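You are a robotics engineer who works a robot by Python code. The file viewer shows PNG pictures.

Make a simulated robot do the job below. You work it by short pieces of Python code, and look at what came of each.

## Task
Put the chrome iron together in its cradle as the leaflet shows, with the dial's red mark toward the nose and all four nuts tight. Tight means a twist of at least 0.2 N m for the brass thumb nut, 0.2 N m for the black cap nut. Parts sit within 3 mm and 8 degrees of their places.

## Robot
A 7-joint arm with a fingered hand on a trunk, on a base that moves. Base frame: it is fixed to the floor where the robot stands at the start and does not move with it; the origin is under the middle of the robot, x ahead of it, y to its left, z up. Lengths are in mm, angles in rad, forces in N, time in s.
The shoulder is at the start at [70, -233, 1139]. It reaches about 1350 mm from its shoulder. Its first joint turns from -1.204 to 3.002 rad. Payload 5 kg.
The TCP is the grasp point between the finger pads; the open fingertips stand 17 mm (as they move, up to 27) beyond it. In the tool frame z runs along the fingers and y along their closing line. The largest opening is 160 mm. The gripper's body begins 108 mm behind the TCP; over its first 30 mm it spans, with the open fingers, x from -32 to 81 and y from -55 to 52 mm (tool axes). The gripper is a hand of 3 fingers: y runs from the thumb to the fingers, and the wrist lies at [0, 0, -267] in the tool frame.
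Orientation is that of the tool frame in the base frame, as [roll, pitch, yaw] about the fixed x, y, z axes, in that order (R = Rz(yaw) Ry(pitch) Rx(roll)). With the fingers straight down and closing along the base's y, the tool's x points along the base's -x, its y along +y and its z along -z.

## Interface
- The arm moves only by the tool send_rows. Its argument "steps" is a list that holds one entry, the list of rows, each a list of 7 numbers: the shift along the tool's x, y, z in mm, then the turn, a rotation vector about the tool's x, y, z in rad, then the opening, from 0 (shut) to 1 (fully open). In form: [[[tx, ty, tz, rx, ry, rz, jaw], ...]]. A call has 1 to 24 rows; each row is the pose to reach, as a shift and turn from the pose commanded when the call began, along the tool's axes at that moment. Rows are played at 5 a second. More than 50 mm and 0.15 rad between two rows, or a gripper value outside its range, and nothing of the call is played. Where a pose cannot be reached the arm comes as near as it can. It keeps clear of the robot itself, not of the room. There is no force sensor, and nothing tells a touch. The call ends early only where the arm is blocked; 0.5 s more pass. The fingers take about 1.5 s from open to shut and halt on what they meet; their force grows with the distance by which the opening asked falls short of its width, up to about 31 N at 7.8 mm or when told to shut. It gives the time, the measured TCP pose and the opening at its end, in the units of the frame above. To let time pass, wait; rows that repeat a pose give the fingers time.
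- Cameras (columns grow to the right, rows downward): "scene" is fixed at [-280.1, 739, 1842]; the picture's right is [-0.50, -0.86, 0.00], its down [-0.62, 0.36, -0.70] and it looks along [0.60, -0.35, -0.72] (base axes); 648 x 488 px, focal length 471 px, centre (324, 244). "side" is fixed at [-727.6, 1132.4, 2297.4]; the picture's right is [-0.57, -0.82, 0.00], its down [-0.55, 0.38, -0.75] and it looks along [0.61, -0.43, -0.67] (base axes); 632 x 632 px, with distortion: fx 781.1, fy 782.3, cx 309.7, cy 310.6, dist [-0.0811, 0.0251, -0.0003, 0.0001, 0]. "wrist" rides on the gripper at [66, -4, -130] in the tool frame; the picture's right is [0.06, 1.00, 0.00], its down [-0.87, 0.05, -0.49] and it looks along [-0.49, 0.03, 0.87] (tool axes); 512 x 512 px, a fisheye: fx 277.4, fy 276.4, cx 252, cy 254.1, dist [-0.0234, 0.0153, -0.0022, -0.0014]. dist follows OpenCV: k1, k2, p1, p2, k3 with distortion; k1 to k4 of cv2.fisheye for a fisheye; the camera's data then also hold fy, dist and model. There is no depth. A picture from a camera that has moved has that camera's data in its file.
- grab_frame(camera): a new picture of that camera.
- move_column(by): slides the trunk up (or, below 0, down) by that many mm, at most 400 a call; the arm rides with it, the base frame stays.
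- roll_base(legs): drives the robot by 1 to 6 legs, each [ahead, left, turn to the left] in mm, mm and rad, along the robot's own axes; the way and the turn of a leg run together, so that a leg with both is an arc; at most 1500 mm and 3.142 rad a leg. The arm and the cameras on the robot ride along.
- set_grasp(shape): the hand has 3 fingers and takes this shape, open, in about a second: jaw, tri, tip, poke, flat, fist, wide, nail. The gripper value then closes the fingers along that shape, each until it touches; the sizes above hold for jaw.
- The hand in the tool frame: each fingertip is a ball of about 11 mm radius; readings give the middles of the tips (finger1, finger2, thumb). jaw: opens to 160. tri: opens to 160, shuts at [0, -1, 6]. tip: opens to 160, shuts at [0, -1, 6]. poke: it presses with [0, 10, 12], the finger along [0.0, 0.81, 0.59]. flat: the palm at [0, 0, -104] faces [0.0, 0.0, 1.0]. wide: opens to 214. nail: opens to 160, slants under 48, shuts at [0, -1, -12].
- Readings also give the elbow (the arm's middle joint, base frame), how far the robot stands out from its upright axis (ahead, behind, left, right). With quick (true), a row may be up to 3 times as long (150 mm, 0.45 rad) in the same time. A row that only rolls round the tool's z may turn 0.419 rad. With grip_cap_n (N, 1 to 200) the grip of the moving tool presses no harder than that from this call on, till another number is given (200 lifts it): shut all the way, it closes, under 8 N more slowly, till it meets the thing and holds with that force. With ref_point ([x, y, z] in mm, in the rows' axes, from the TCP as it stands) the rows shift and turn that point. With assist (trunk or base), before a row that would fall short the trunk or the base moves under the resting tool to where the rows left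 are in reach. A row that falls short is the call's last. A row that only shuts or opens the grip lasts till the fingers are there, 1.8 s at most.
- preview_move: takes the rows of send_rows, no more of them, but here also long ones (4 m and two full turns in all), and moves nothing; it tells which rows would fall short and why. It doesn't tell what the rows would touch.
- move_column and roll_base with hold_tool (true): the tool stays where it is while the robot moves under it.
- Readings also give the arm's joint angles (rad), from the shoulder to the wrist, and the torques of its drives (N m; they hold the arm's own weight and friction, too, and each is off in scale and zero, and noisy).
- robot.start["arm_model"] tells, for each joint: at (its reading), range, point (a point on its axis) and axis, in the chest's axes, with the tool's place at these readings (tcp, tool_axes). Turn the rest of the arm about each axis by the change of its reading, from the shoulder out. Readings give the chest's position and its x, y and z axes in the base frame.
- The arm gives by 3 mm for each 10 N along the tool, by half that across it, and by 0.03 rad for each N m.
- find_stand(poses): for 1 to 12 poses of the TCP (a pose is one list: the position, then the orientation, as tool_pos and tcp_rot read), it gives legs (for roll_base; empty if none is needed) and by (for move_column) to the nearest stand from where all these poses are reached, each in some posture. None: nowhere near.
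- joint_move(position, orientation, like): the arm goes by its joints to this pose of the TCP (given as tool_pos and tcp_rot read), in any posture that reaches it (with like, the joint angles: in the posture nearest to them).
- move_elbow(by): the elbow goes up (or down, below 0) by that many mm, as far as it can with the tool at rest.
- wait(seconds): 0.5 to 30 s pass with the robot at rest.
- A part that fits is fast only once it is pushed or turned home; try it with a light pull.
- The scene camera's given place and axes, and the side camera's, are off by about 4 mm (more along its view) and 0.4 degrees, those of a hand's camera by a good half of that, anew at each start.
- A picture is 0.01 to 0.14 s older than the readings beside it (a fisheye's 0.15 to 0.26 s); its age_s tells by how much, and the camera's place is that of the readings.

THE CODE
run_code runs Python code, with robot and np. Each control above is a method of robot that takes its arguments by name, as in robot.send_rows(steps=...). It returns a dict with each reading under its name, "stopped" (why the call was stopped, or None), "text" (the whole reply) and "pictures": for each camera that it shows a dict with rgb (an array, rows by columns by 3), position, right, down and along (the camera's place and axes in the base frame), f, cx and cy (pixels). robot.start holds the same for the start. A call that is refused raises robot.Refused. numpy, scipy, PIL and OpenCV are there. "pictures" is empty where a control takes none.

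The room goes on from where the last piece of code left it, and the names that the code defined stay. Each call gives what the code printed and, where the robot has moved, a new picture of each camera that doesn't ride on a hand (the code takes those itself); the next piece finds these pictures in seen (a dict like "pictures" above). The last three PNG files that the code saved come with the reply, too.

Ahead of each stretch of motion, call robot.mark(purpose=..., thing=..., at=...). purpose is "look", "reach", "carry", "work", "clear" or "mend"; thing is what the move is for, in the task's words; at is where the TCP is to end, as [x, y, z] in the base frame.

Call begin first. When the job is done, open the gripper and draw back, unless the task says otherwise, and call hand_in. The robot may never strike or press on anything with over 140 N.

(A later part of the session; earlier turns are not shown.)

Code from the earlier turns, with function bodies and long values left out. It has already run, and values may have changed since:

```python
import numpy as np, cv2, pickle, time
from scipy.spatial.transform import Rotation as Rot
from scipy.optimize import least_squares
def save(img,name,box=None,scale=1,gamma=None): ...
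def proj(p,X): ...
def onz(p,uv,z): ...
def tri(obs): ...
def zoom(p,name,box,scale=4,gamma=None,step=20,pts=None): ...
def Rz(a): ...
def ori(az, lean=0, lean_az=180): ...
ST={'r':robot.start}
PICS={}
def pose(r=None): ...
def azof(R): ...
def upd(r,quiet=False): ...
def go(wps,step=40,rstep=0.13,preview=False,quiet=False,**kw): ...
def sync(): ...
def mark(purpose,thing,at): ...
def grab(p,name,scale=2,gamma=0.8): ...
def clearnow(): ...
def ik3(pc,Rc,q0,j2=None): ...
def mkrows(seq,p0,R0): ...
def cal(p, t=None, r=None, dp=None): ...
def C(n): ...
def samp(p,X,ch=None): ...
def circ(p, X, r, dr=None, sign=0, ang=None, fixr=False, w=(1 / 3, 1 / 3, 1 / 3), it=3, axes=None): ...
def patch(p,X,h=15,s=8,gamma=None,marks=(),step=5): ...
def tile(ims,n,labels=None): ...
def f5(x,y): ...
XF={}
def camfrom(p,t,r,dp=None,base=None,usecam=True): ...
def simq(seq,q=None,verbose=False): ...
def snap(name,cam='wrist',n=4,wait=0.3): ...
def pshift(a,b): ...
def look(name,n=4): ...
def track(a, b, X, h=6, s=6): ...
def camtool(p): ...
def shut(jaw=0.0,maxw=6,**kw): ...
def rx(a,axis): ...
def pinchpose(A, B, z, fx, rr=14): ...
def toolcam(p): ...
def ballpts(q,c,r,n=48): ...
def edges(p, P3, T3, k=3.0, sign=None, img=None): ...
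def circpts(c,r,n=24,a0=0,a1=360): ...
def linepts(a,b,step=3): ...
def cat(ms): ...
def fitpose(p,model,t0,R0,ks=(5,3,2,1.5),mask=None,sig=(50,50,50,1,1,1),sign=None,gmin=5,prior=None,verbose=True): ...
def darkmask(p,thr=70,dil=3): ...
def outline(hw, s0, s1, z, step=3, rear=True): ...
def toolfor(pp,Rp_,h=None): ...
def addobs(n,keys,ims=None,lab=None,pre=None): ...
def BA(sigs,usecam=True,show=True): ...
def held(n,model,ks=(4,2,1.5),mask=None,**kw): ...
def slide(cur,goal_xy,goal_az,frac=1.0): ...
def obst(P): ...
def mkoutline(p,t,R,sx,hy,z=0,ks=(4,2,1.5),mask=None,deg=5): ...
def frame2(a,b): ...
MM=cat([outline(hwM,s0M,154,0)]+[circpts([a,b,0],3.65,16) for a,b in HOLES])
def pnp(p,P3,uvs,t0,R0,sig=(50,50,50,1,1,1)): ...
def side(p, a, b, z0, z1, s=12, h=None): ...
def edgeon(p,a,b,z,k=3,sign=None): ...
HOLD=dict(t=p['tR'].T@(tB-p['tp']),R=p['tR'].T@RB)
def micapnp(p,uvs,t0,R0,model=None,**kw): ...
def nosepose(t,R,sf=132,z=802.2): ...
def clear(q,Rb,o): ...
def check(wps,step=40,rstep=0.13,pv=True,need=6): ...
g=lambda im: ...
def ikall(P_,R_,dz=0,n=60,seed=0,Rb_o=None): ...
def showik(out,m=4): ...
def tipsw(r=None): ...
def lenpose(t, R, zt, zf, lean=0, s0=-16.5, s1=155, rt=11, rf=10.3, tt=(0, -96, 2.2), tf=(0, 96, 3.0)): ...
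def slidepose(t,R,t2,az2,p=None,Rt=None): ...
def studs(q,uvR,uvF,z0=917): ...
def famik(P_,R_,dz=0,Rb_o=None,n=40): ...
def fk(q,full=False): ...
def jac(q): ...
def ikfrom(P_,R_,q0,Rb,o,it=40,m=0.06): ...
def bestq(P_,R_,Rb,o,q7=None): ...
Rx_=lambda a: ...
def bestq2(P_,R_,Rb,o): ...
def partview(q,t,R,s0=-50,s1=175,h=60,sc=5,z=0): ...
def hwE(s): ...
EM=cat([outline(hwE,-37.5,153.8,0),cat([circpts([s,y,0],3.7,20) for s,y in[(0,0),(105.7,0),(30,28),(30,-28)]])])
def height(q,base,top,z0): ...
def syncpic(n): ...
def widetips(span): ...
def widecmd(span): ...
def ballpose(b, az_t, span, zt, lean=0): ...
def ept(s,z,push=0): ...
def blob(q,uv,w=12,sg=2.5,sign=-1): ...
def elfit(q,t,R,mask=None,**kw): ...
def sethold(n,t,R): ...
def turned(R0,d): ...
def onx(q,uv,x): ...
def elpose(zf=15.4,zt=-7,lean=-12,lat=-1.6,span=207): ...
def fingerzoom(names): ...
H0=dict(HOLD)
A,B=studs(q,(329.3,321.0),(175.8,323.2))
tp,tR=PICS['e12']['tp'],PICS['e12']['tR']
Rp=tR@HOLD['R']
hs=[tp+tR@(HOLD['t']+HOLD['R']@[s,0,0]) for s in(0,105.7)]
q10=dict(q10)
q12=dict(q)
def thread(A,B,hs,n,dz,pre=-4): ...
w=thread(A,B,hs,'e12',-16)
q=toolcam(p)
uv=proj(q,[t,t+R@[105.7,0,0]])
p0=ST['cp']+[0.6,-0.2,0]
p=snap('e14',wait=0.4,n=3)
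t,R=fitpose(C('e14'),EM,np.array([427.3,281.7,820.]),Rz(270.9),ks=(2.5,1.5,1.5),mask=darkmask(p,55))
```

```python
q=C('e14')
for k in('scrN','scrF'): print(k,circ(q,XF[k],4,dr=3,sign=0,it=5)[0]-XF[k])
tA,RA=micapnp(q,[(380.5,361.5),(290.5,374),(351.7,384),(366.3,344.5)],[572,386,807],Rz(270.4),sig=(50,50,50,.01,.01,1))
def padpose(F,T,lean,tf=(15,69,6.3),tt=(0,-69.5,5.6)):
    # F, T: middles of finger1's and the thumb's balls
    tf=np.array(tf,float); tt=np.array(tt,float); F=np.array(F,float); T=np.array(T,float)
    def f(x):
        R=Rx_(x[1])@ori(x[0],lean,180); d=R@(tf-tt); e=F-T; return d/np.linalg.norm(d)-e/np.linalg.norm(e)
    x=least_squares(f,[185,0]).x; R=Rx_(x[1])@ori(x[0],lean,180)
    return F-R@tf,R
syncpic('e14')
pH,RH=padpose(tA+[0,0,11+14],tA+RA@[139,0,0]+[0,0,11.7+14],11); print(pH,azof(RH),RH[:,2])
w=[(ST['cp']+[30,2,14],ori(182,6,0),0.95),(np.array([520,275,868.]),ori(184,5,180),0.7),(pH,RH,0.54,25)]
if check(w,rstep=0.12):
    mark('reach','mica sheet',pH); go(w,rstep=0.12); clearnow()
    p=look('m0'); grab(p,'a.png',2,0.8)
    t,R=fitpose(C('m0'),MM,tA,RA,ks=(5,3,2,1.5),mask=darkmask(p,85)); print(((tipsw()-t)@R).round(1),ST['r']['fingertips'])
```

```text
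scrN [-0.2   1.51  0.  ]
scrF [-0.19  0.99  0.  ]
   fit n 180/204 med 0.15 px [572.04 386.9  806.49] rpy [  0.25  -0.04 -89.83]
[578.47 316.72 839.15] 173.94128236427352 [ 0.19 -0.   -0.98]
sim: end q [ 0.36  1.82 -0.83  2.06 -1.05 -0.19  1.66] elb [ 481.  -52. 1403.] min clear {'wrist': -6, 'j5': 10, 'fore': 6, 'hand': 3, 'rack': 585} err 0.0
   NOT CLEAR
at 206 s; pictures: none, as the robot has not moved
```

```python
for lean in(14,17,20):
    pH,RH=padpose(tA+[0,0,11+10],tA+RA@[139,0,0]+[0,0,11.7+10],lean)
    w=[(ST['cp']+[30,2,14],ori(182,6,0),0.95),(np.array([520,275,865.]),ori(180,8,180),0.7),(pH,RH,0.54,25)]
    print(lean,pH); check(w,rstep=0.12,pv=False); check(w+[(pH+[0,0,-12],None,None),(pH+[0,245,-12],None,None)],rstep=0.12,pv=False)
```

```text
14 [578.08 316.72 835.47]
sim: end q [ 0.36  1.82 -0.84  2.08 -1.05 -0.26  1.68] elb [ 482.  -52. 1400.] min clear {'wrist': 8, 'j5': 15, 'fore': 11, 'hand': 18, 'rack': 585} err 0.0
sim: end q [ 1.32  1.29 -1.5   1.76 -1.44 -0.34  1.78] elb [ 532.  144. 1243.] min clear {'wrist': 8, 'j5': -1, 'fore': -5, 'hand': 18, 'rack': 585} err 0.0
   NOT CLEAR
17 [577.67 316.72 835.76]
sim: end q [ 0.35  1.81 -0.84  2.11 -1.06 -0.33  1.7 ] elb [ 483.  -51. 1398.] min clear {'wrist': 22, 'j5': 21, 'fore': 17, 'hand': 32, 'rack': 585} err 0.0
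sim: end q [ 1.35  1.29 -1.54  1.78 -1.44 -0.39  1.81] elb [ 533.  148. 1247.] min clear {'wrist': 22, 'j5': 6, 'fore': 2, 'hand': 32, 'rack': 585} err 0.0
   NOT CLEAR
20 [577.25 316.72 836.04]
sim: end q [ 0.35  1.81 -0.84  2.13 -1.06 -0.4   1.73] elb [ 484.  -49. 1395.] min clear {'wrist': 29, 'j5': 29, 'fore': 25, 'hand': 39, 'rack': 585} err 0.0
sim: end q [ 1.38  1.28 -1.6   1.81 -1.44 -0.44  1.85] elb [ 533.  153. 1251.] min clear {'wrist': 29, 'j5': 16, 'fore': 12, 'hand': 39, 'rack': 585} err 0.0
at 206 s; pictures: none, as the robot has not moved
```

```python
pH,RH=padpose(tA+[0,0,11+10],tA+RA@[139,0,0]+[0,0,11.7+10],17)
w=[(ST['cp']+[30,2,14],ori(182,6,0),0.95),(np.array([520,275,865.]),ori(180,8,180),0.7),(pH,RH,0.54,25)]
if check(w,rstep=0.12):
    mark('reach','mica sheet',pH); go(w,rstep=0.12); clearnow()
    p=look('m0'); grab(p,'a.png',2,0.8)
    t,R=fitpose(C('m0'),MM,tA,RA,ks=(5,3,2,1.5),mask=darkmask(p,85)); print(((tipsw()-t)@R).round(1),ST['r']['fingertips'])
```

```text
sim: end q [ 0.35  1.81 -0.84  2.11 -1.06 -0.33  1.7 ] elb [ 483.  -51. 1398.] min clear {'wrist': 22, 'j5': 21, 'fore': 17, 'hand': 32, 'rack': 585} err 0.0
9 rows: every row is in reach
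t 208.6 p [578.74 316.   836.  ] az 173.96 z [0.292, -0.004, -0.956] open 119.8 stop None
   q [0.351, 1.819, -0.838, 2.112, -1.058, -0.333, 1.705] elb [ 477.  -51. 1406.] chest z 1292.7 tq [13.4, 43.07, 14.67, -0.91, -0.04, -0.51, 0.19]
   meas-cmd [ 1.07 -0.72  0.24] [-0.29  0.03  0.06]
   clearance {'wrist': 22, 'j5': 21, 'fore': 17, 'hand': 32, 'rack': 642} wrist [ 500.  316. 1091.] j5 [ 503.  317. 1185.]
   fit n 169/204 med 0.18 px [573.33 386.24 805.09] rpy [  0.17  -0.11 -89.62]
[[  3.3  -0.3  21.1]
 [  4.8  27.8  30.1]
 [137.5  -0.3  22.5]] [[14.8, 65.5, 7.3], [-14.7, 67.2, 6.8], [0.2, -67.9, 6.2]]
at 209 s; pictures: scene, side, a.png
```

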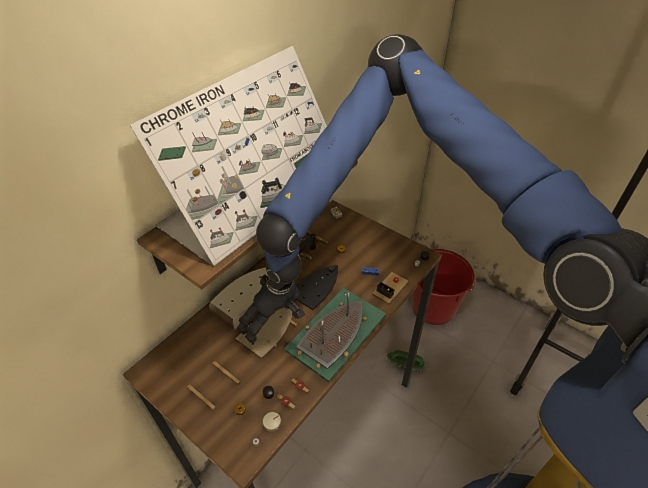

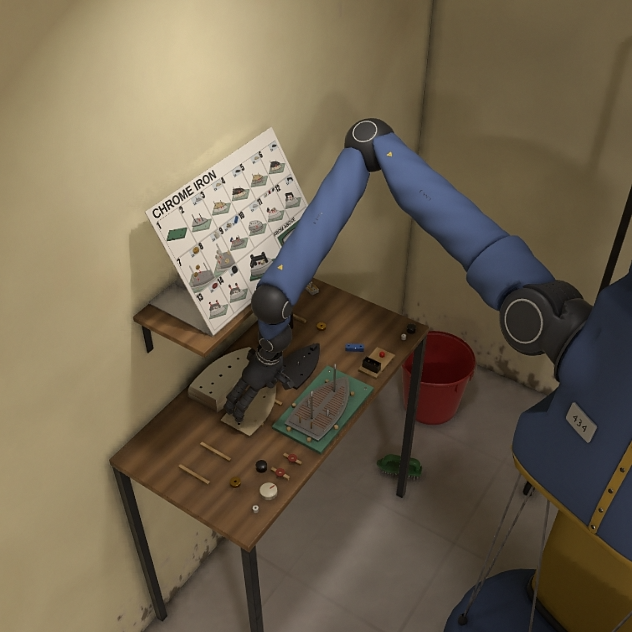

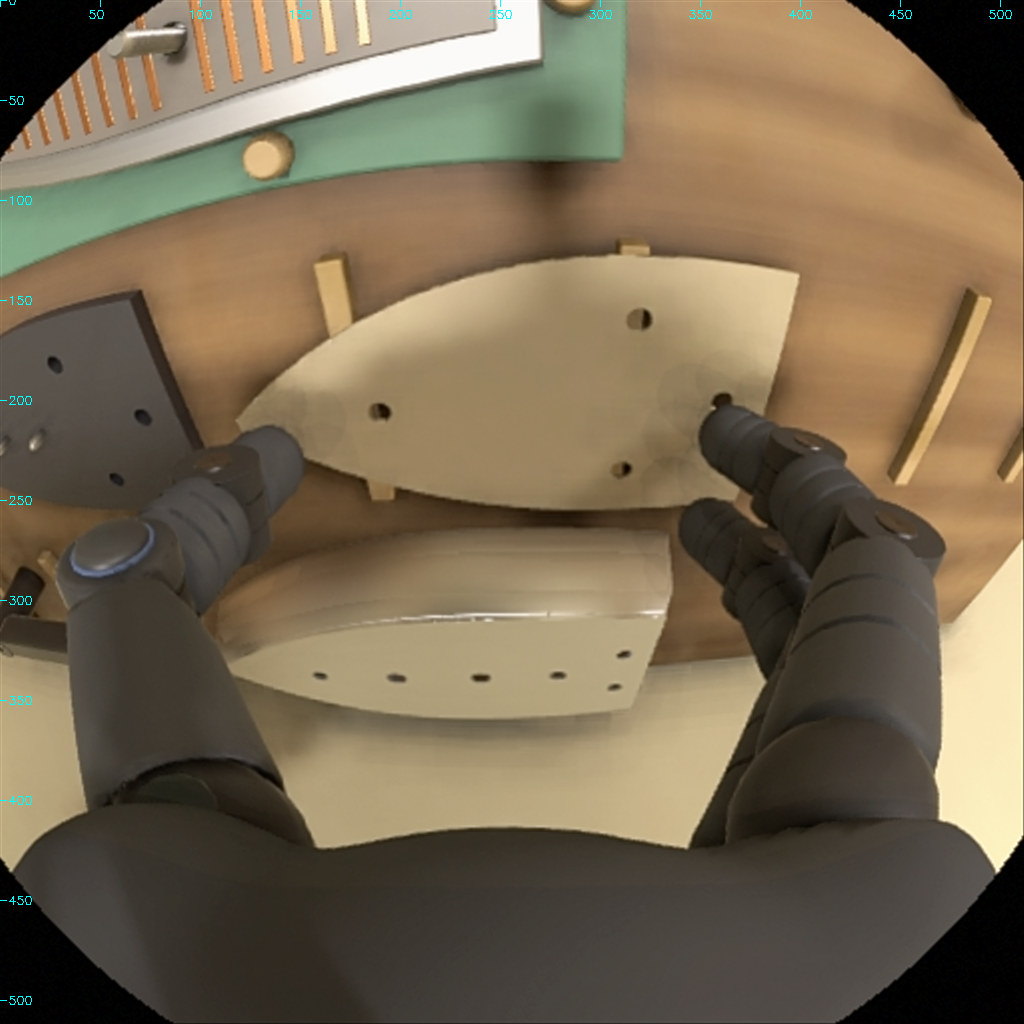

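```python
upd(robot.move_elbow(by=190)); clearnow()
p=look('m1'); t,R=fitpose(C('m1'),MM,t,R,ks=(3,2,1.5),mask=darkmask(p,85)); print(((tipsw()-t)@R).round(1),ST['r']['fingertips']); tA,RA=t,R
q=C('m1'); print('sticks',onz(q,[(165,127),(191,250),(316.5,120),(489,146.5),(450,240)],805))
```

```text
t 212.4 p [578.55 316.07 835.5 ] az 174.07 z [0.29, -0.003, -0.957] open 113.7 stop None
   q [-0.511, 2.309, -0.602, 2.138, -0.332, -0.209, 1.908] elb [ 439.  195. 1597.] chest z 1296.5 tq [25.52, 34.05, 4.35, -4.57, -0.26, -0.44, 0.18]
   clearance {'wrist': 22, 'j5': 31, 'fore': 27, 'hand': 32, 'rack': 735} wrist [ 500.  317. 1090.] j5 [ 491.  322. 1184.]
   fit n 172/204 med 0.20 px [573.29 386.68 805.2 ] rpy [  0.1   -0.24 -89.68]
[[  1.4  -0.7  20.4]
 [  4.6  27.7  30.3]
 [139.8  -0.5  22.7]] [[15.5, 68.1, 7.5], [-14.7, 68.0, 6.2], [0.1, -69.5, 5.5]]
sticks [[521.53 275.18 805.  ]
 [612.21 273.46 805.  ]
 [521.89 352.38 805.  ]
 [522.71 476.7  805.  ]
 [609.54 480.02 805.  ]]
at 213 s; pictures: scene, side
```

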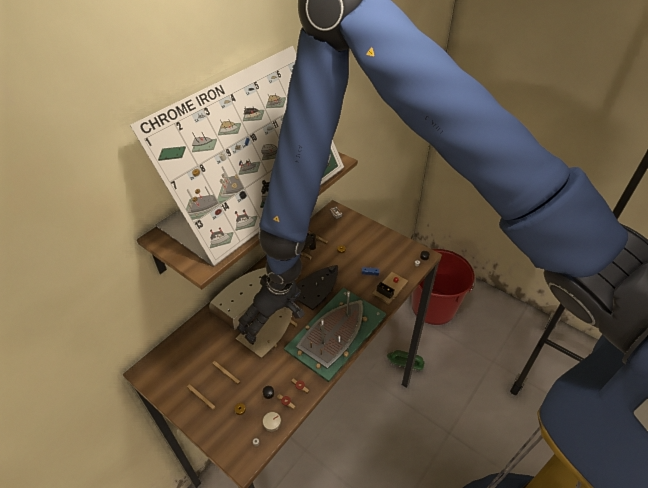

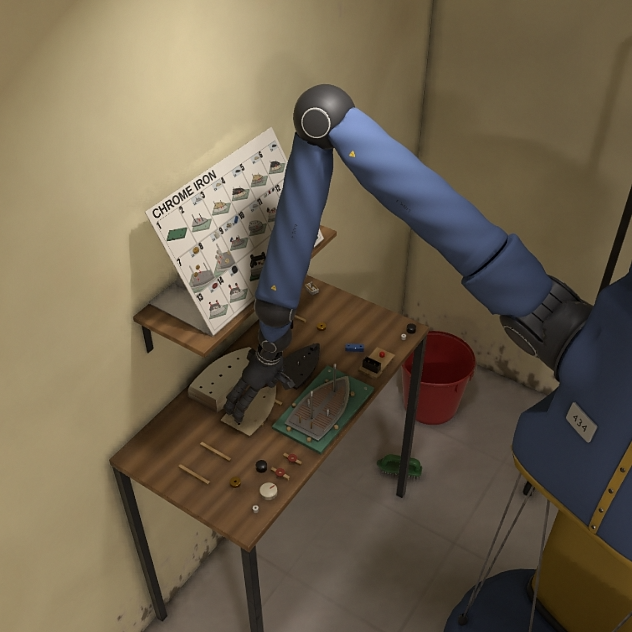

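```python
syncpic('m1'); ZT=805.4; tA0=tA.copy()
def dragpose(d,fo=0,to=0,lean=17):
    F=np.array([tA0[0],tA0[1]+d,ZT+10.45-2+fo]); T=np.array([tA0[0]+0.7,tA0[1]+d-138.1,ZT+12-2+to])
    return padpose(F,T,lean,(15.2,68,7.2),(0.1,-69.3,5.6))
def dw(L,st=9): return [dragpose(*x)+(None,st) for x in L]
w1=dw([(0,3,3)],10)+dw([(0,0,0)],1.6)+dw([(4,0,0),(44,0,0)],8)
w2=dw([(50,1,-0.5),(60,5,-2.3),(76,6.3,-1.7),(85,6.3,-1.4),(97,0,0),(120,0,0)],7)
w3=dw([(130,1.2,-2,16),(158,1.8,-1.6,14),(172,0,0,13),(246,0,0,8)],10)
if check(w1+w2+w3):
    mark('work','mica sheet',w3[-1][0]); go(w1); clearnow()
    p=look('m2'); grab(p,'a.png',2,0.8)
    t,R=fitpose(C('m2'),MM,tA+[0,44,0],RA,ks=(5,3,2,1.5),mask=darkmask(p,85)); print(((tipsw()-t)@R).round(1),ST['r']['fingertips'],ST['r']['joint torques'])
```

```text
sim: end q [-0.85  2.42 -0.1   1.8  -0.45  0.19  2.1 ] elb [ 442.  344. 1538.] min clear {'wrist': 10, 'j5': 20, 'fore': 16, 'hand': 20, 'rack': 733} err 0.0
37 rows: every row is in reach
t 215.2 p [579.16 361.32 827.9 ] az 174.19 z [0.294, -0.015, -0.956] open 115.5 stop None
   q [-0.6, 2.316, -0.466, 2.096, -0.396, -0.192, 1.972] elb [ 447.  231. 1582.] chest z 1296.1 tq [24.53, 28.01, 5.57, -3.23, 1.16, -0.12, 0.27]
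   meas-cmd [ 0.05 -0.16  4.91] [-1.04 -0.07 -0.05]
   clearance {'wrist': 27, 'j5': 29, 'fore': 25, 'hand': 37, 'rack': 743} wrist [ 499.  364. 1082.] j5 [ 488.  371. 1176.]
   fit n 122/204 med 0.21 px [573.03 421.85 805.97] rpy [ -0.01  -2.84 -91.82]
[[ -7.2  -1.2  13.3]
 [ -3.2  27.5  21.2]
 [129.9   4.   10.4]] [[15.4, 67.0, 6.3], [-14.6, 65.3, 7.0], [0.3, -69.4, 4.9]] [23.71, 26.62, 3.93, -1.88, 0.56, 0.62, 0.33]
at 216 s; pictures: scene, side, a.png
```

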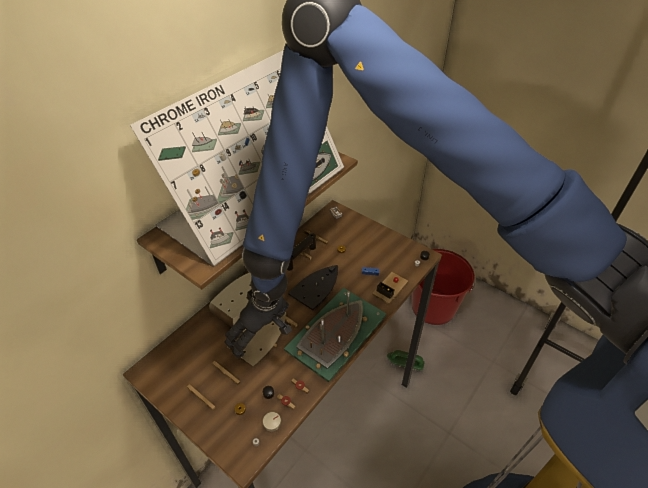

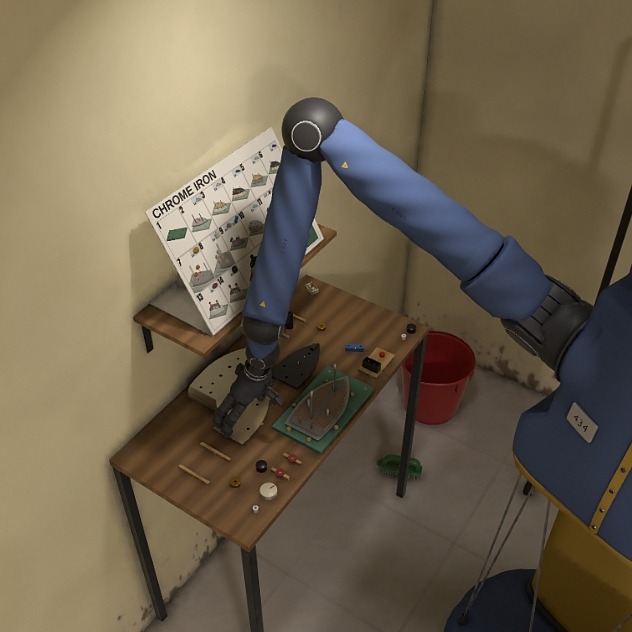

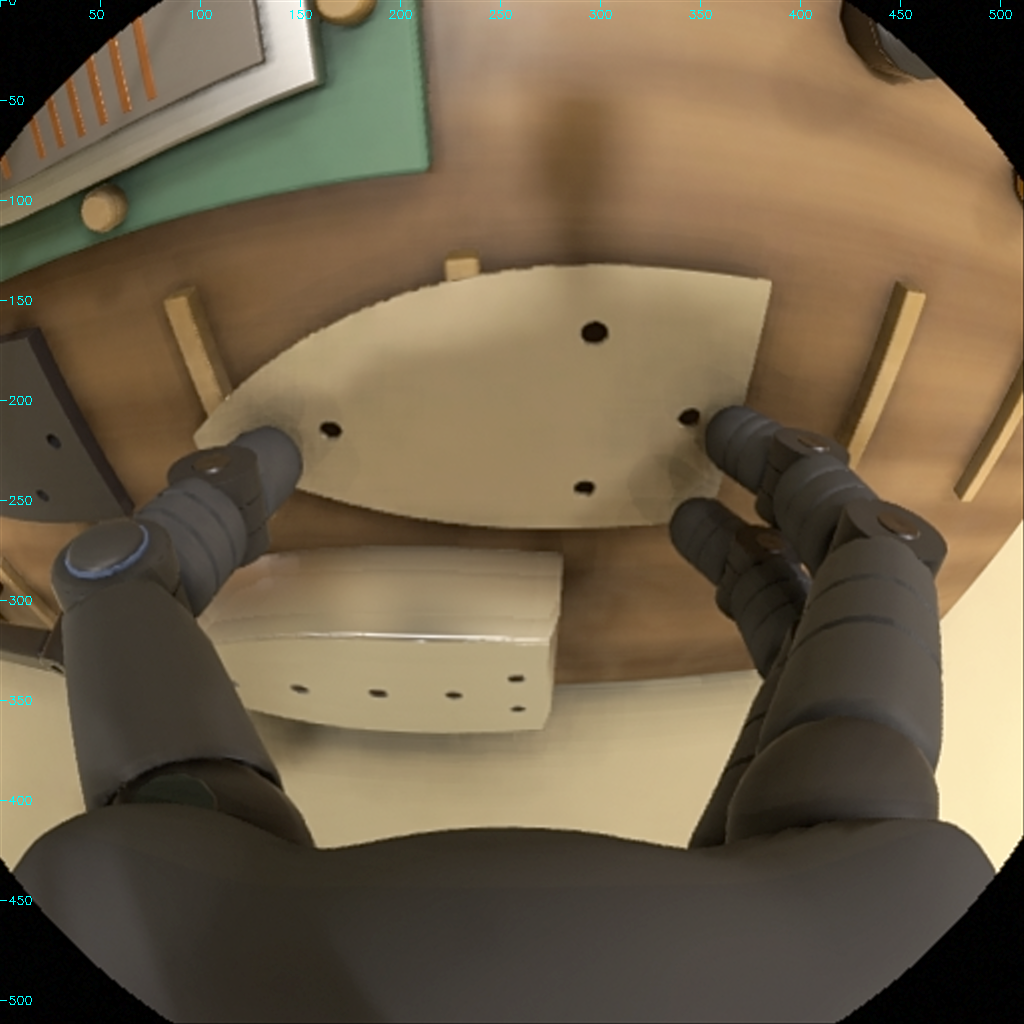

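```python
q=C('m2'); t,R=micapnp(q,[(344.5,208.3),(165.7,215),(292.3,243.7),(297,166.3)],t,R); print(((tipsw()-t)@R).round(1),tipsw().round(1),pose()[0]-ST['cp'])
print('sticks',onz(q,[(90,148),(231,130),(455,144),(482,249)],805))
T=tipsw(); pts=np.vstack([ballpts(q,T[0],10.5,24),ballpts(q,T[2],11.5,24)])
save(tile([zoom(q,None,(80,190,170,270),6,0.6,step=10,pts=pts),zoom(q,None,(325,185,425,265),6,0.6,step=10,pts=pts)],2),'a.png')
```

```text
fit n 176/204 med 0.21 px [572.39 417.48 806.77] rpy [  0.03  -0.22 -89.56]
[[-12.2  -0.2  12.2]
 [ -7.4  28.3  20.2]
 [125.   -0.4  15.5]] [[572.1 429.8 818.9]
 [600.7 425.2 827. ]
 [572.9 292.6 822.8]] [-0.66  0.22  5.51]
sticks [[523.35 276.53 805.  ]
 [524.11 354.95 805.  ]
 [523.17 481.67 805.  ]
 [612.03 562.5  805.  ]]
at 216 s; pictures: a.png
```

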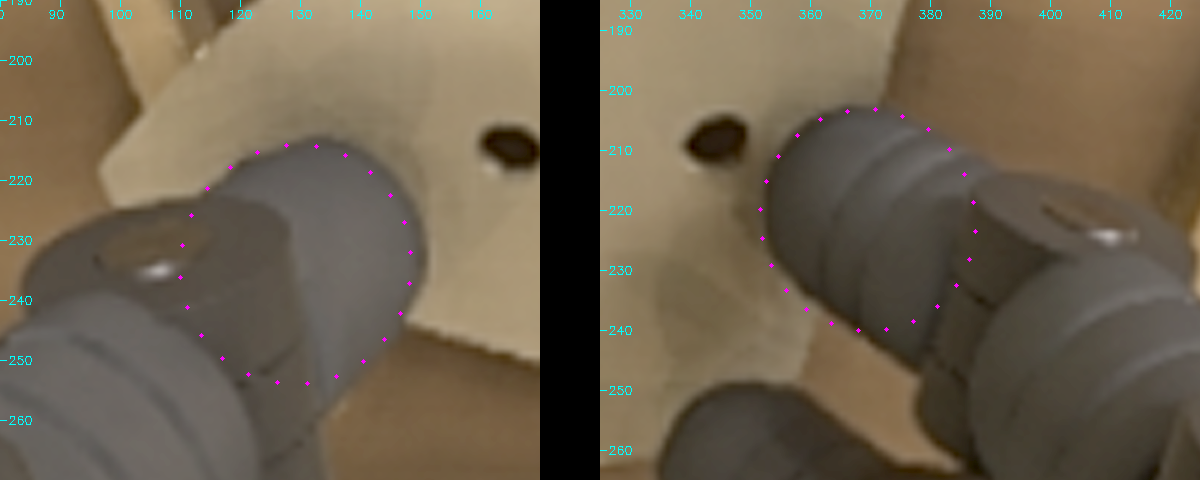

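```python
tA,RA=t,R; q=C('m2'); ZT=806.6; ZTB=ZT-8.2
# the hand is pressed up by the sheet: take the free pose from the command, with the offsets seen before
ttw,tfw=widetips(225)
def thumbpose(T,lean=17,tilt=3.5):
    R=Rx_(tilt)@ori(180,lean,180); return np.array(T,float)-R@ttw,R
p_,R_=thumbpose([572.9,tA[1]-138,ZT+11.8]); print(p_,[(p_+R_@x).round(1) for x in(ttw,tfw+[15,0,0],tfw-[15,0,0])])
V0=tA[1]   # rear hole now
def nosez(vh):
    # height of the sheet's top at s=138 with the nose pressed down
    tip=vh-155
    for near,far in((275,281),(354.3,360.3),(481.7,487.7)):
        if tip<near:
            s=vh-near
            return ZT if s>=136 else ZTB+1.3+6.9*17/(155-s)
        if tip<far: return ZT
def tp_(vh,z,lean=17,pre=2): return thumbpose([572.9,vh-138,z+11.8-pre],lean)
wa=[(ST['cp']+[0,0,11],None,None),tp_(V0,ZT+7)+(widecmd(225),16),tp_(V0,ZT+3.5)+(None,),tp_(V0,ZT)+(None,1.8)]
wb=[tp_(v,z)+(None,7) for v,z in[(V0+5,ZT),(435,ZT),(438.5,ZT-1.5),(441,nosez(442)+1),(446,nosez(446)),(459,nosez(459)),(468,nosez(468)),(473,nosez(473))]]
print([(round(x[0][1]),round(x[0][2],1)) for x in wb])
if check(wa+wb):
    go(wa,quiet=True); p=snap('m3',wait=0.3,n=2); print(pose()[0]-ST['cp'],ST['r']['joint torques'],ST['r']['fingertips'])
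    t,R=fitpose(C('m3'),MM,tA,RA,ks=(3,2,1.5),mask=darkmask(p,85)); print(((tipsw()-t)@R).round(1)); grab(p,'a.png',2,0.8)
```

```text
[575.67 392.82 816.24] [array([572.9, 279.5, 818.4]), array([559.1, 504.4, 826.1]), array([587.8, 503.9, 834.9])]
[(398, np.float64(814.2)), (410, np.float64(814.2)), (414, np.float64(812.7)), (416, np.float64(810.1)), (421, np.float64(809.2)), (434, np.float64(809.7)), (443, np.float64(810.2)), (448, np.float64(810.6))]
sim: end q [-0.72  2.33 -0.3   2.02 -0.39 -0.18  1.95] elb [ 456.  271. 1551.] min clear {'wrist': 22, 'j5': 24, 'fore': 20, 'hand': 32, 'rack': 739} err 0.0
18 rows: every row is in reach
[ 0.97 -1.47  0.56] [28.23, 31.08, 5.51, -4.55, 0.26, -0.53, 0.16] [[15.1, 110.9, -7.5], [-15.2, 111.2, -8.3], [0.4, -115.2, -12.0]]
   fit n 83/204 med 0.28 px [561.78 382.28 815.24] rpy [  2.6    9.65 -76.49]
[[-116.5   26.1  -12.4]
 [-111.2   54.4   -2.9]
 [ 103.8  -13.7   22.8]]
at 218 s; pictures: scene, side, a.png
```

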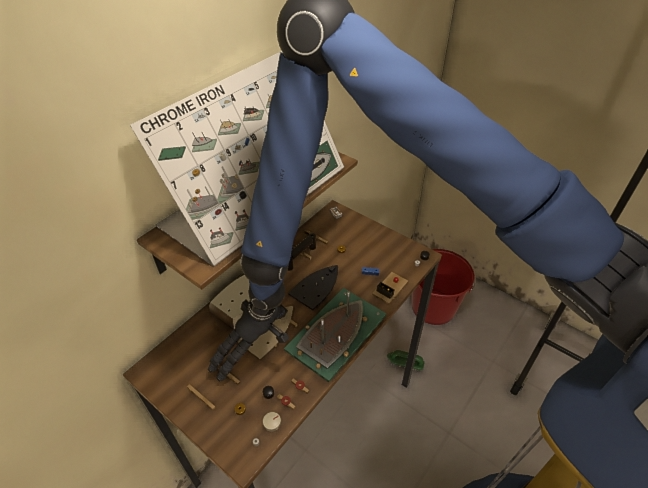

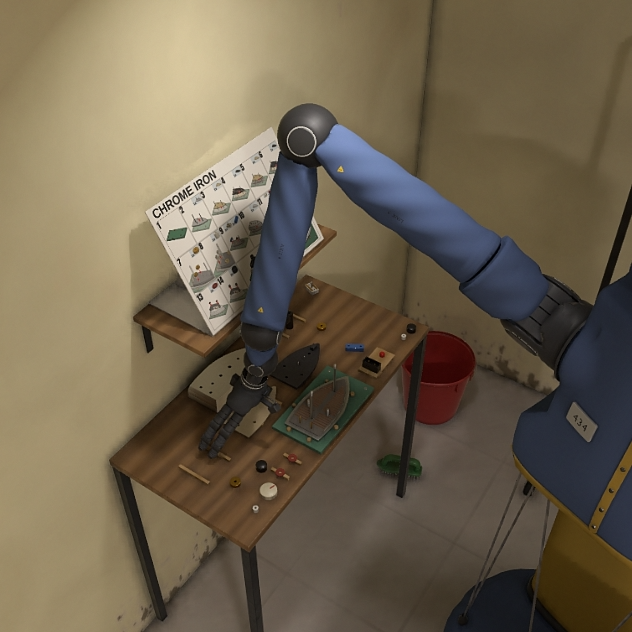

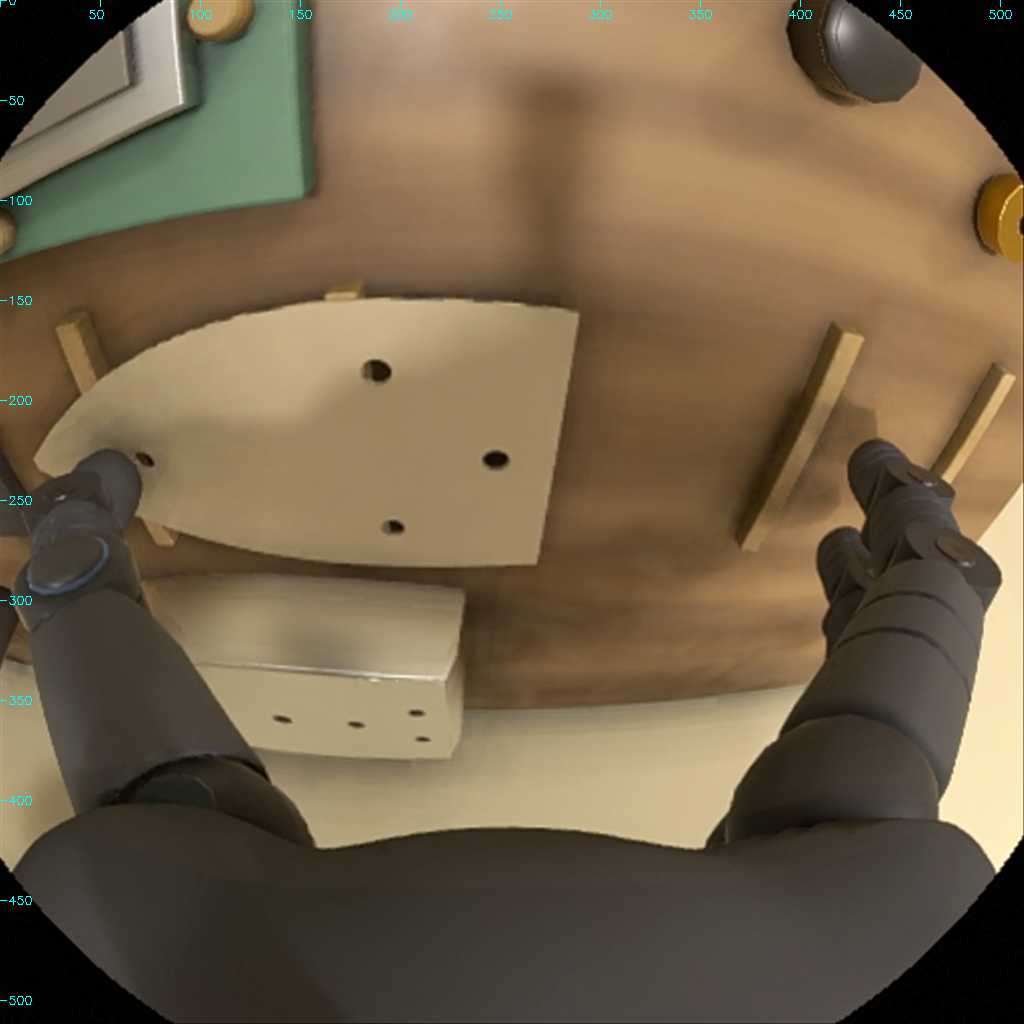

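```python
q=C('m3'); t,R=micapnp(q,[(248,229.7),(72.3,229.7),(196.3,263.5),(188,185.3)],np.array([572,388,806.]),RA); print(((tipsw()-t)@R).round(1),tipsw().round(1),pose()[0]-ST['cp'])
T=tipsw(); pts=np.vstack([ballpts(q,T[2],11.5,24)]); zoom(q,'a.png',(0,190,110,290),8,0.6,step=10,pts=pts)
print('sticks',onz(q,[(36,160),(172,143),(425,166),(374,273)],805))
```

```text
fit n 189/204 med 0.19 px [574.04 390.23 806.78] rpy [  0.51  -0.16 -90.75]
[[-111.5  -14.9   17.4]
 [-111.5   13.9   26.8]
 [ 114.6   -0.2   12.6]] [[560.5 502.  823.7]
 [589.2 501.6 833.4]
 [572.2 275.7 819.7]] [ 0.97 -1.47  0.56]
sticks [[523.92 276.78 805.  ]
 [523.51 354.79 805.  ]
 [525.17 482.62 805.  ]
 [613.93 483.28 805.  ]]
at 218 s; pictures: a.png
```

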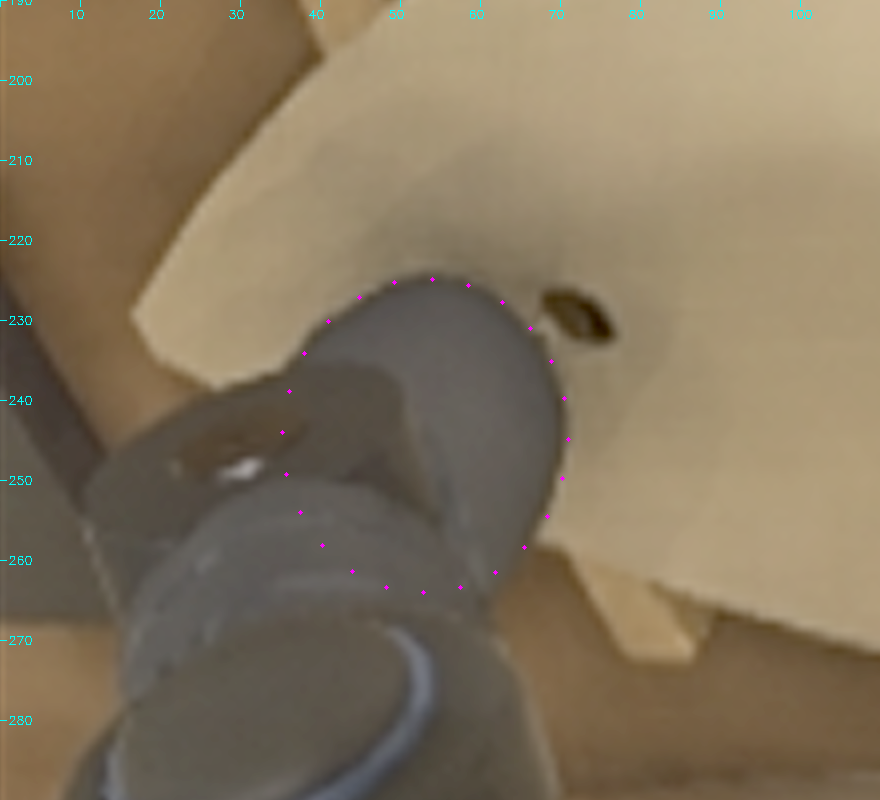

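```python
tA,RA=t,R; p0=ST['cp'].copy()
mark('work','mica sheet',p0+[0,240,0])
go([(p0+[0,0,-2],None,None),(p0+[0,24,-2],None,None,6)])
p=look('m4',3); grab(p,'a.png',2,0.8); print(pose()[0]-ST['cp'],ST['r']['joint torques'],ST['r']['fingertips'])
def micafit(n,t,R,**kw):
    q=C(n); H4=np.array([[0,0,0],[106,0,0],[30,28,0],[30,-28,0.]]); uv=[blob(q,u,w=14,sg=2.2) for u in proj(q,H4@R.T+t)]
    return micapnp(q,uv,t,R,**kw)
t,R=fitpose(C('m4'),MM,tA+[0,24,0],RA,ks=(6,4,3,2,1.5),mask=darkmask(p,85)); print(((tipsw()-t)@R).round(1))
```

```text
t 219.0 p [574.67 415.83 814.2 ] az 179.12 z [0.293, 0.037, -0.955] open 201.2 stop None
   q [-0.681, 2.323, -0.363, 2.059, -0.38, -0.201, 1.929] elb [ 450.  255. 1568.] chest z 1297.4 tq [30.36, 27.58, 6.35, -4.44, 1.09, -0.58, 0.32]
   meas-cmd [-1.01 -0.99  1.96] [-1.22 -0.03 -0.19]
[-0.97 -0.9   1.96] [29.91, 28.93, 6.88, -4.62, 1.1, -0.52, 0.38] [[15.1, 110.9, -7.5], [-15.2, 111.2, -8.3], [-0.1, -112.5, -10.2]]
   fit n 183/204 med 0.21 px [572.37 416.58 805.87] rpy [  0.33  -0.22 -90.49]
[[-109.9  -14.8   16. ]
 [-109.9   14.    25.5]
 [ 113.5    0.1   13.2]]
at 220 s; pictures: scene, side, a.png
```

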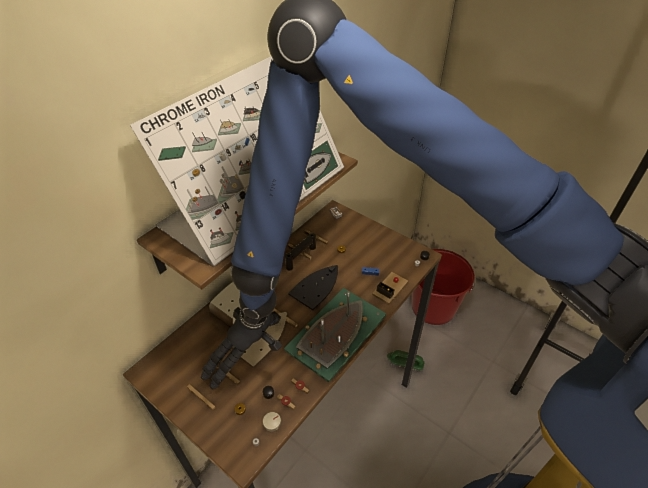

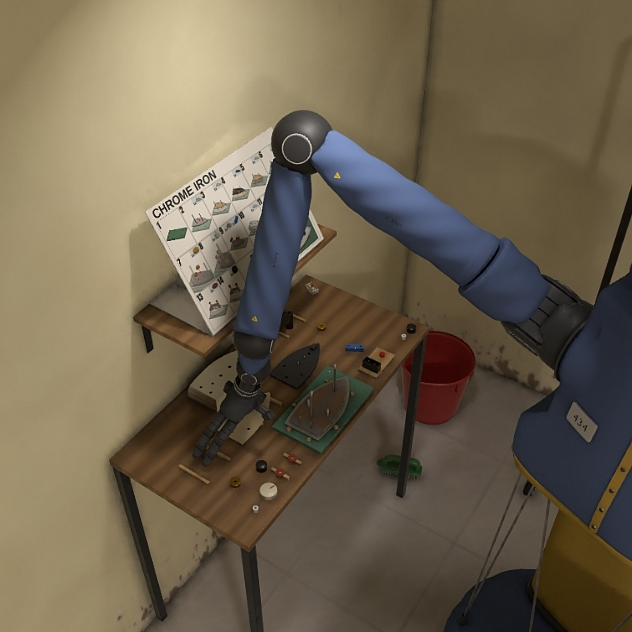

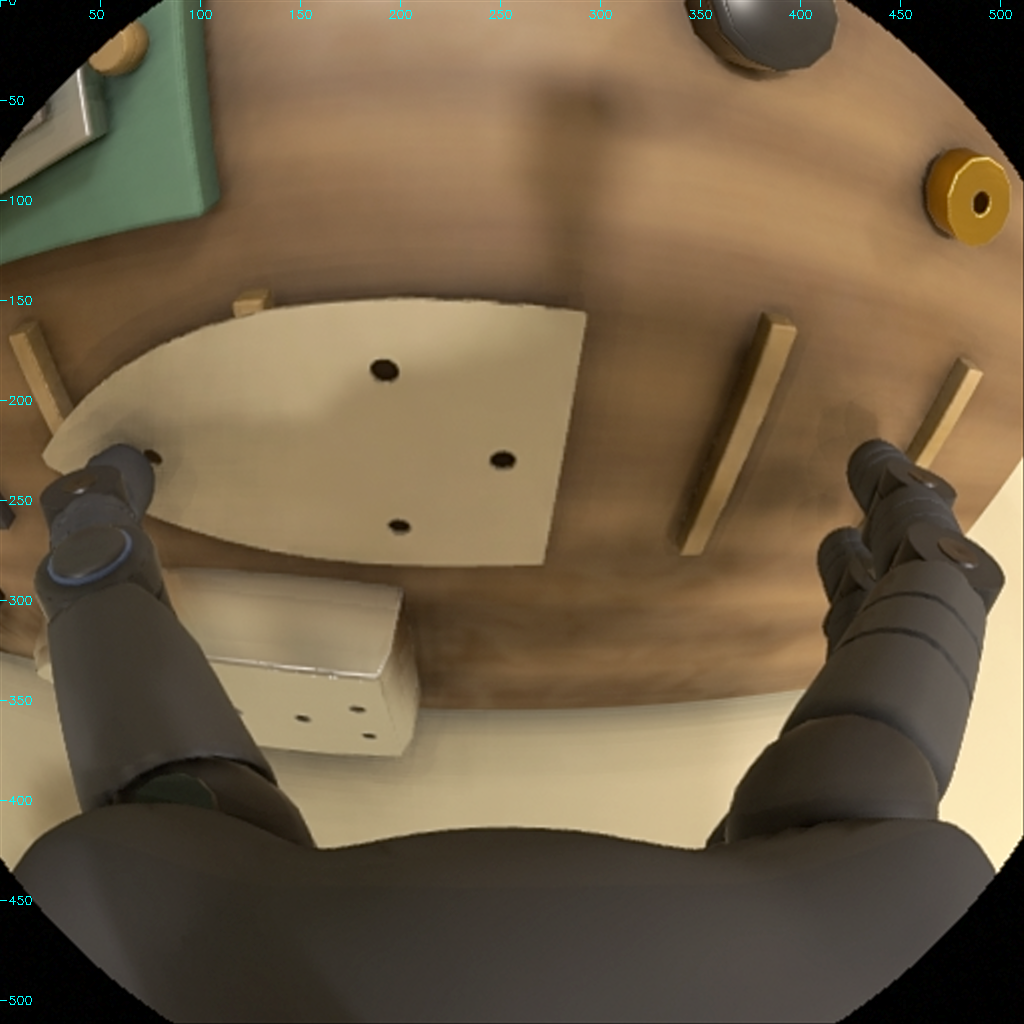

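```python
tA,RA=t,R; pc=ST['cp'].copy(); V0=416.5
pb=pc+[-0.3,-23,1.0]
def dp(vh,dz): return (pb+[0,vh-V0,dz],None,None,7.5)
wa=[(pc+[0,0,7],None,None),(pb+[0,0,6],None,None,12),(pb+[0,0,2],None,None),(pb,None,None)]
wb=[dp(*x) for x in[(422,0),(435,0),(440,-2),(446,-5),(459,-4.6),(473,-3.7),(479,1),(485,1.8),(492,1),(502,0)]]
if check(wa+wb):
    go(wa+wb); p=look('m5',3); grab(p,'a.png',2,0.8); print(pose()[0]-ST['cp'],ST['r']['joint torques'],ST['r']['fingertips'])
    t,R=micafit('m5',tA+[0,85.5,0],RA); print(((tipsw()-t)@R).round(1))
```

```text
sim: end q [-0.76  2.36 -0.24  1.99 -0.41 -0.15  1.99] elb [ 452.  295. 1551.] min clear {'wrist': 33, 'j5': 23, 'fore': 19, 'hand': 43, 'rack': 744} err 0.0
20 rows: every row is in reach
t 224.0 p [574.66 479.97 816.2 ] az 179.12 z [0.292, 0.048, -0.955] open 201.3 stop None
   q [-0.742, 2.309, -0.194, 1.995, -0.49, -0.164, 1.967] elb [ 459.  272. 1548.] chest z 1297.0 tq [33.58, 26.75, 7.68, -4.56, 0.87, -0.59, 0.34]
   meas-cmd [-0.71  0.65  2.96] [-0.62  0.02 -0.  ]
[-0.68  0.74  2.56] [34.24, 25.72, 7.52, -4.72, 0.78, -0.6, 0.21] [[15.1, 110.9, -7.5], [-15.2, 111.2, -8.3], [0.3, -112.9, -10.0]]
   fit n 24/204 med 0.12 px [582.15 503.03 791.57] rpy [ -3.38 -11.07 -98.48]
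[[-75.3 -39.6  45.9]
 [-77.4 -11.8  57.8]
 [139.1   9.5   1.7]]
at 225 s; pictures: scene, side, a.png
```

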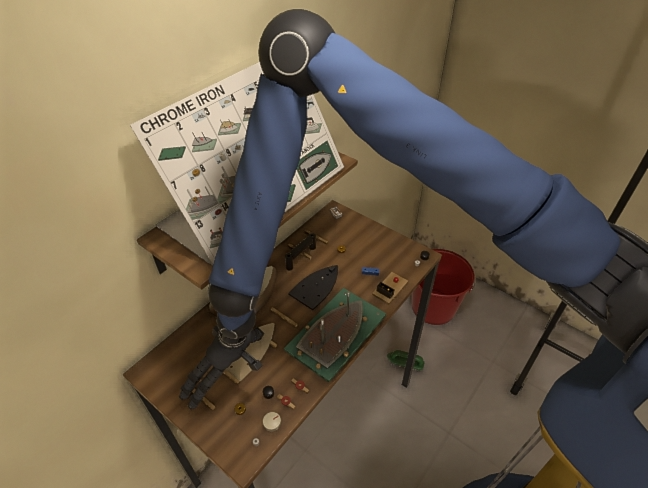

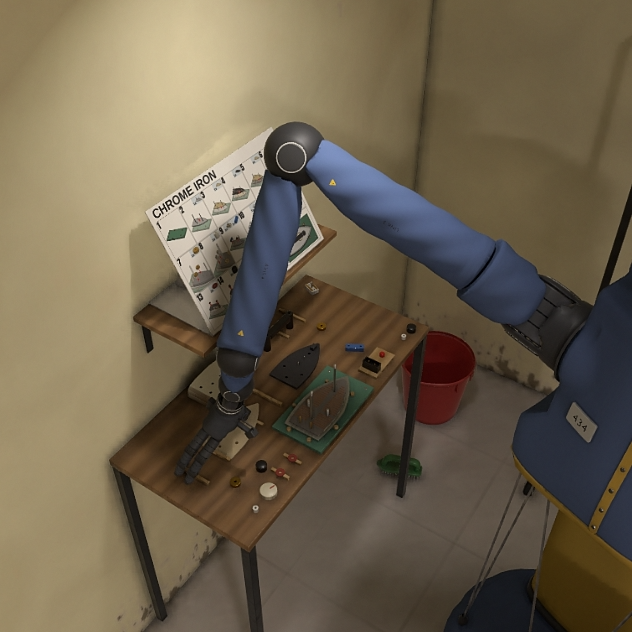

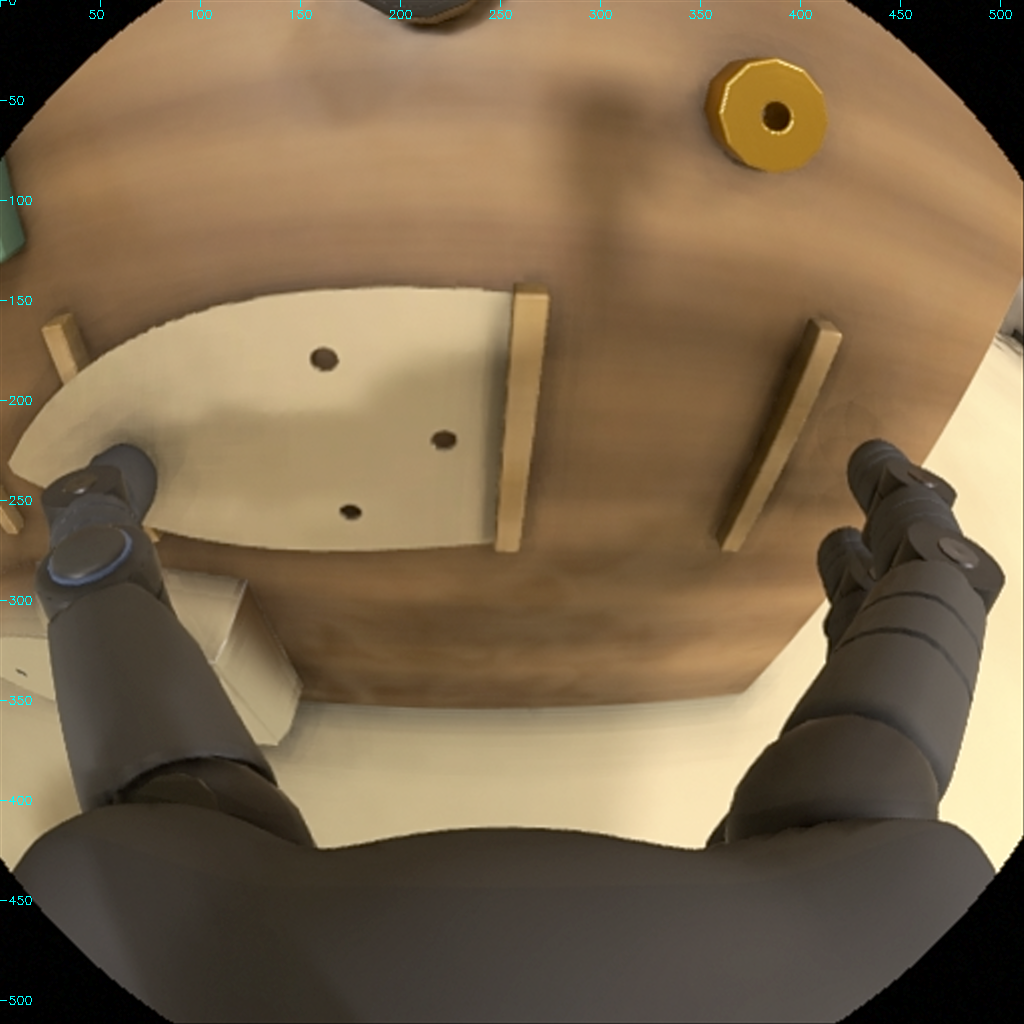

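```python
q=C('m5'); t,R=micapnp(q,[(222,220),(62,231),(175.3,256),(162,179.5)],np.array([572,465,802.]),RA) if False else fitpose(q,MM,*pnp(q,[[0,0,0],[30,28,0],[30,-28,0],[155,0,0]],[(222,220),(175.3,256),(162,179.5),(5,234)],np.array([572,465,802.]),RA),ks=(3,2,1.5),mask=darkmask(PICS['m5'],85))
print(((tipsw()-t)@R).round(1)); tA,RA=t,R
s_now=((tipsw()-t)@R)[2,0]; pc=ST['cp'].copy(); pb=pc+[0,-(135-s_now),0]
w=[(pc+[0,0,9],None,None),(pb+[0,0,9],None,None,13),(pb+[0,0,3],None,None),(pb+[0,0,0.3],None,None),(pb+[0,2,0.3],None,None),(pb+[0,34,0.3],None,None,5)]
mark('mend','mica sheet',w[-1][0])
go(w); p=look('m6',3); grab(p,'a.png',2,0.8); print(pose()[0]-ST['cp'],ST['r']['joint torques'],ST['r']['fingertips'])
```

```text
fit n 175/204 med 0.19 px [570.95 465.23 801.09] rpy [ -0.44  -3.49 -89.88]
[[-123.8  -12.9   30.7]
 [-123.    15.7   40.6]
 [  99.3    0.3   12.2]]
t 227.8 p [575.19 477.73 815.4 ] az 179.12 z [0.292, 0.044, -0.955] open 200.4 stop None
   q [-0.742, 2.309, -0.197, 1.995, -0.49, -0.162, 1.967] elb [ 457.  271. 1548.] chest z 1297.4 tq [33.26, 26.36, 7.65, -4.91, 0.52, -0.57, 0.28]
   meas-cmd [-0.19  0.07  1.86] [-0.84  0.02 -0.07]
[-0.12  0.25  1.96] [33.31, 25.97, 7.15, -4.03, 0.68, -0.61, 0.26] [[15.1, 110.9, -7.5], [-15.2, 111.2, -8.3], [0.4, -111.8, -8.4]]
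at 229 s; pictures: scene, side, a.png
```

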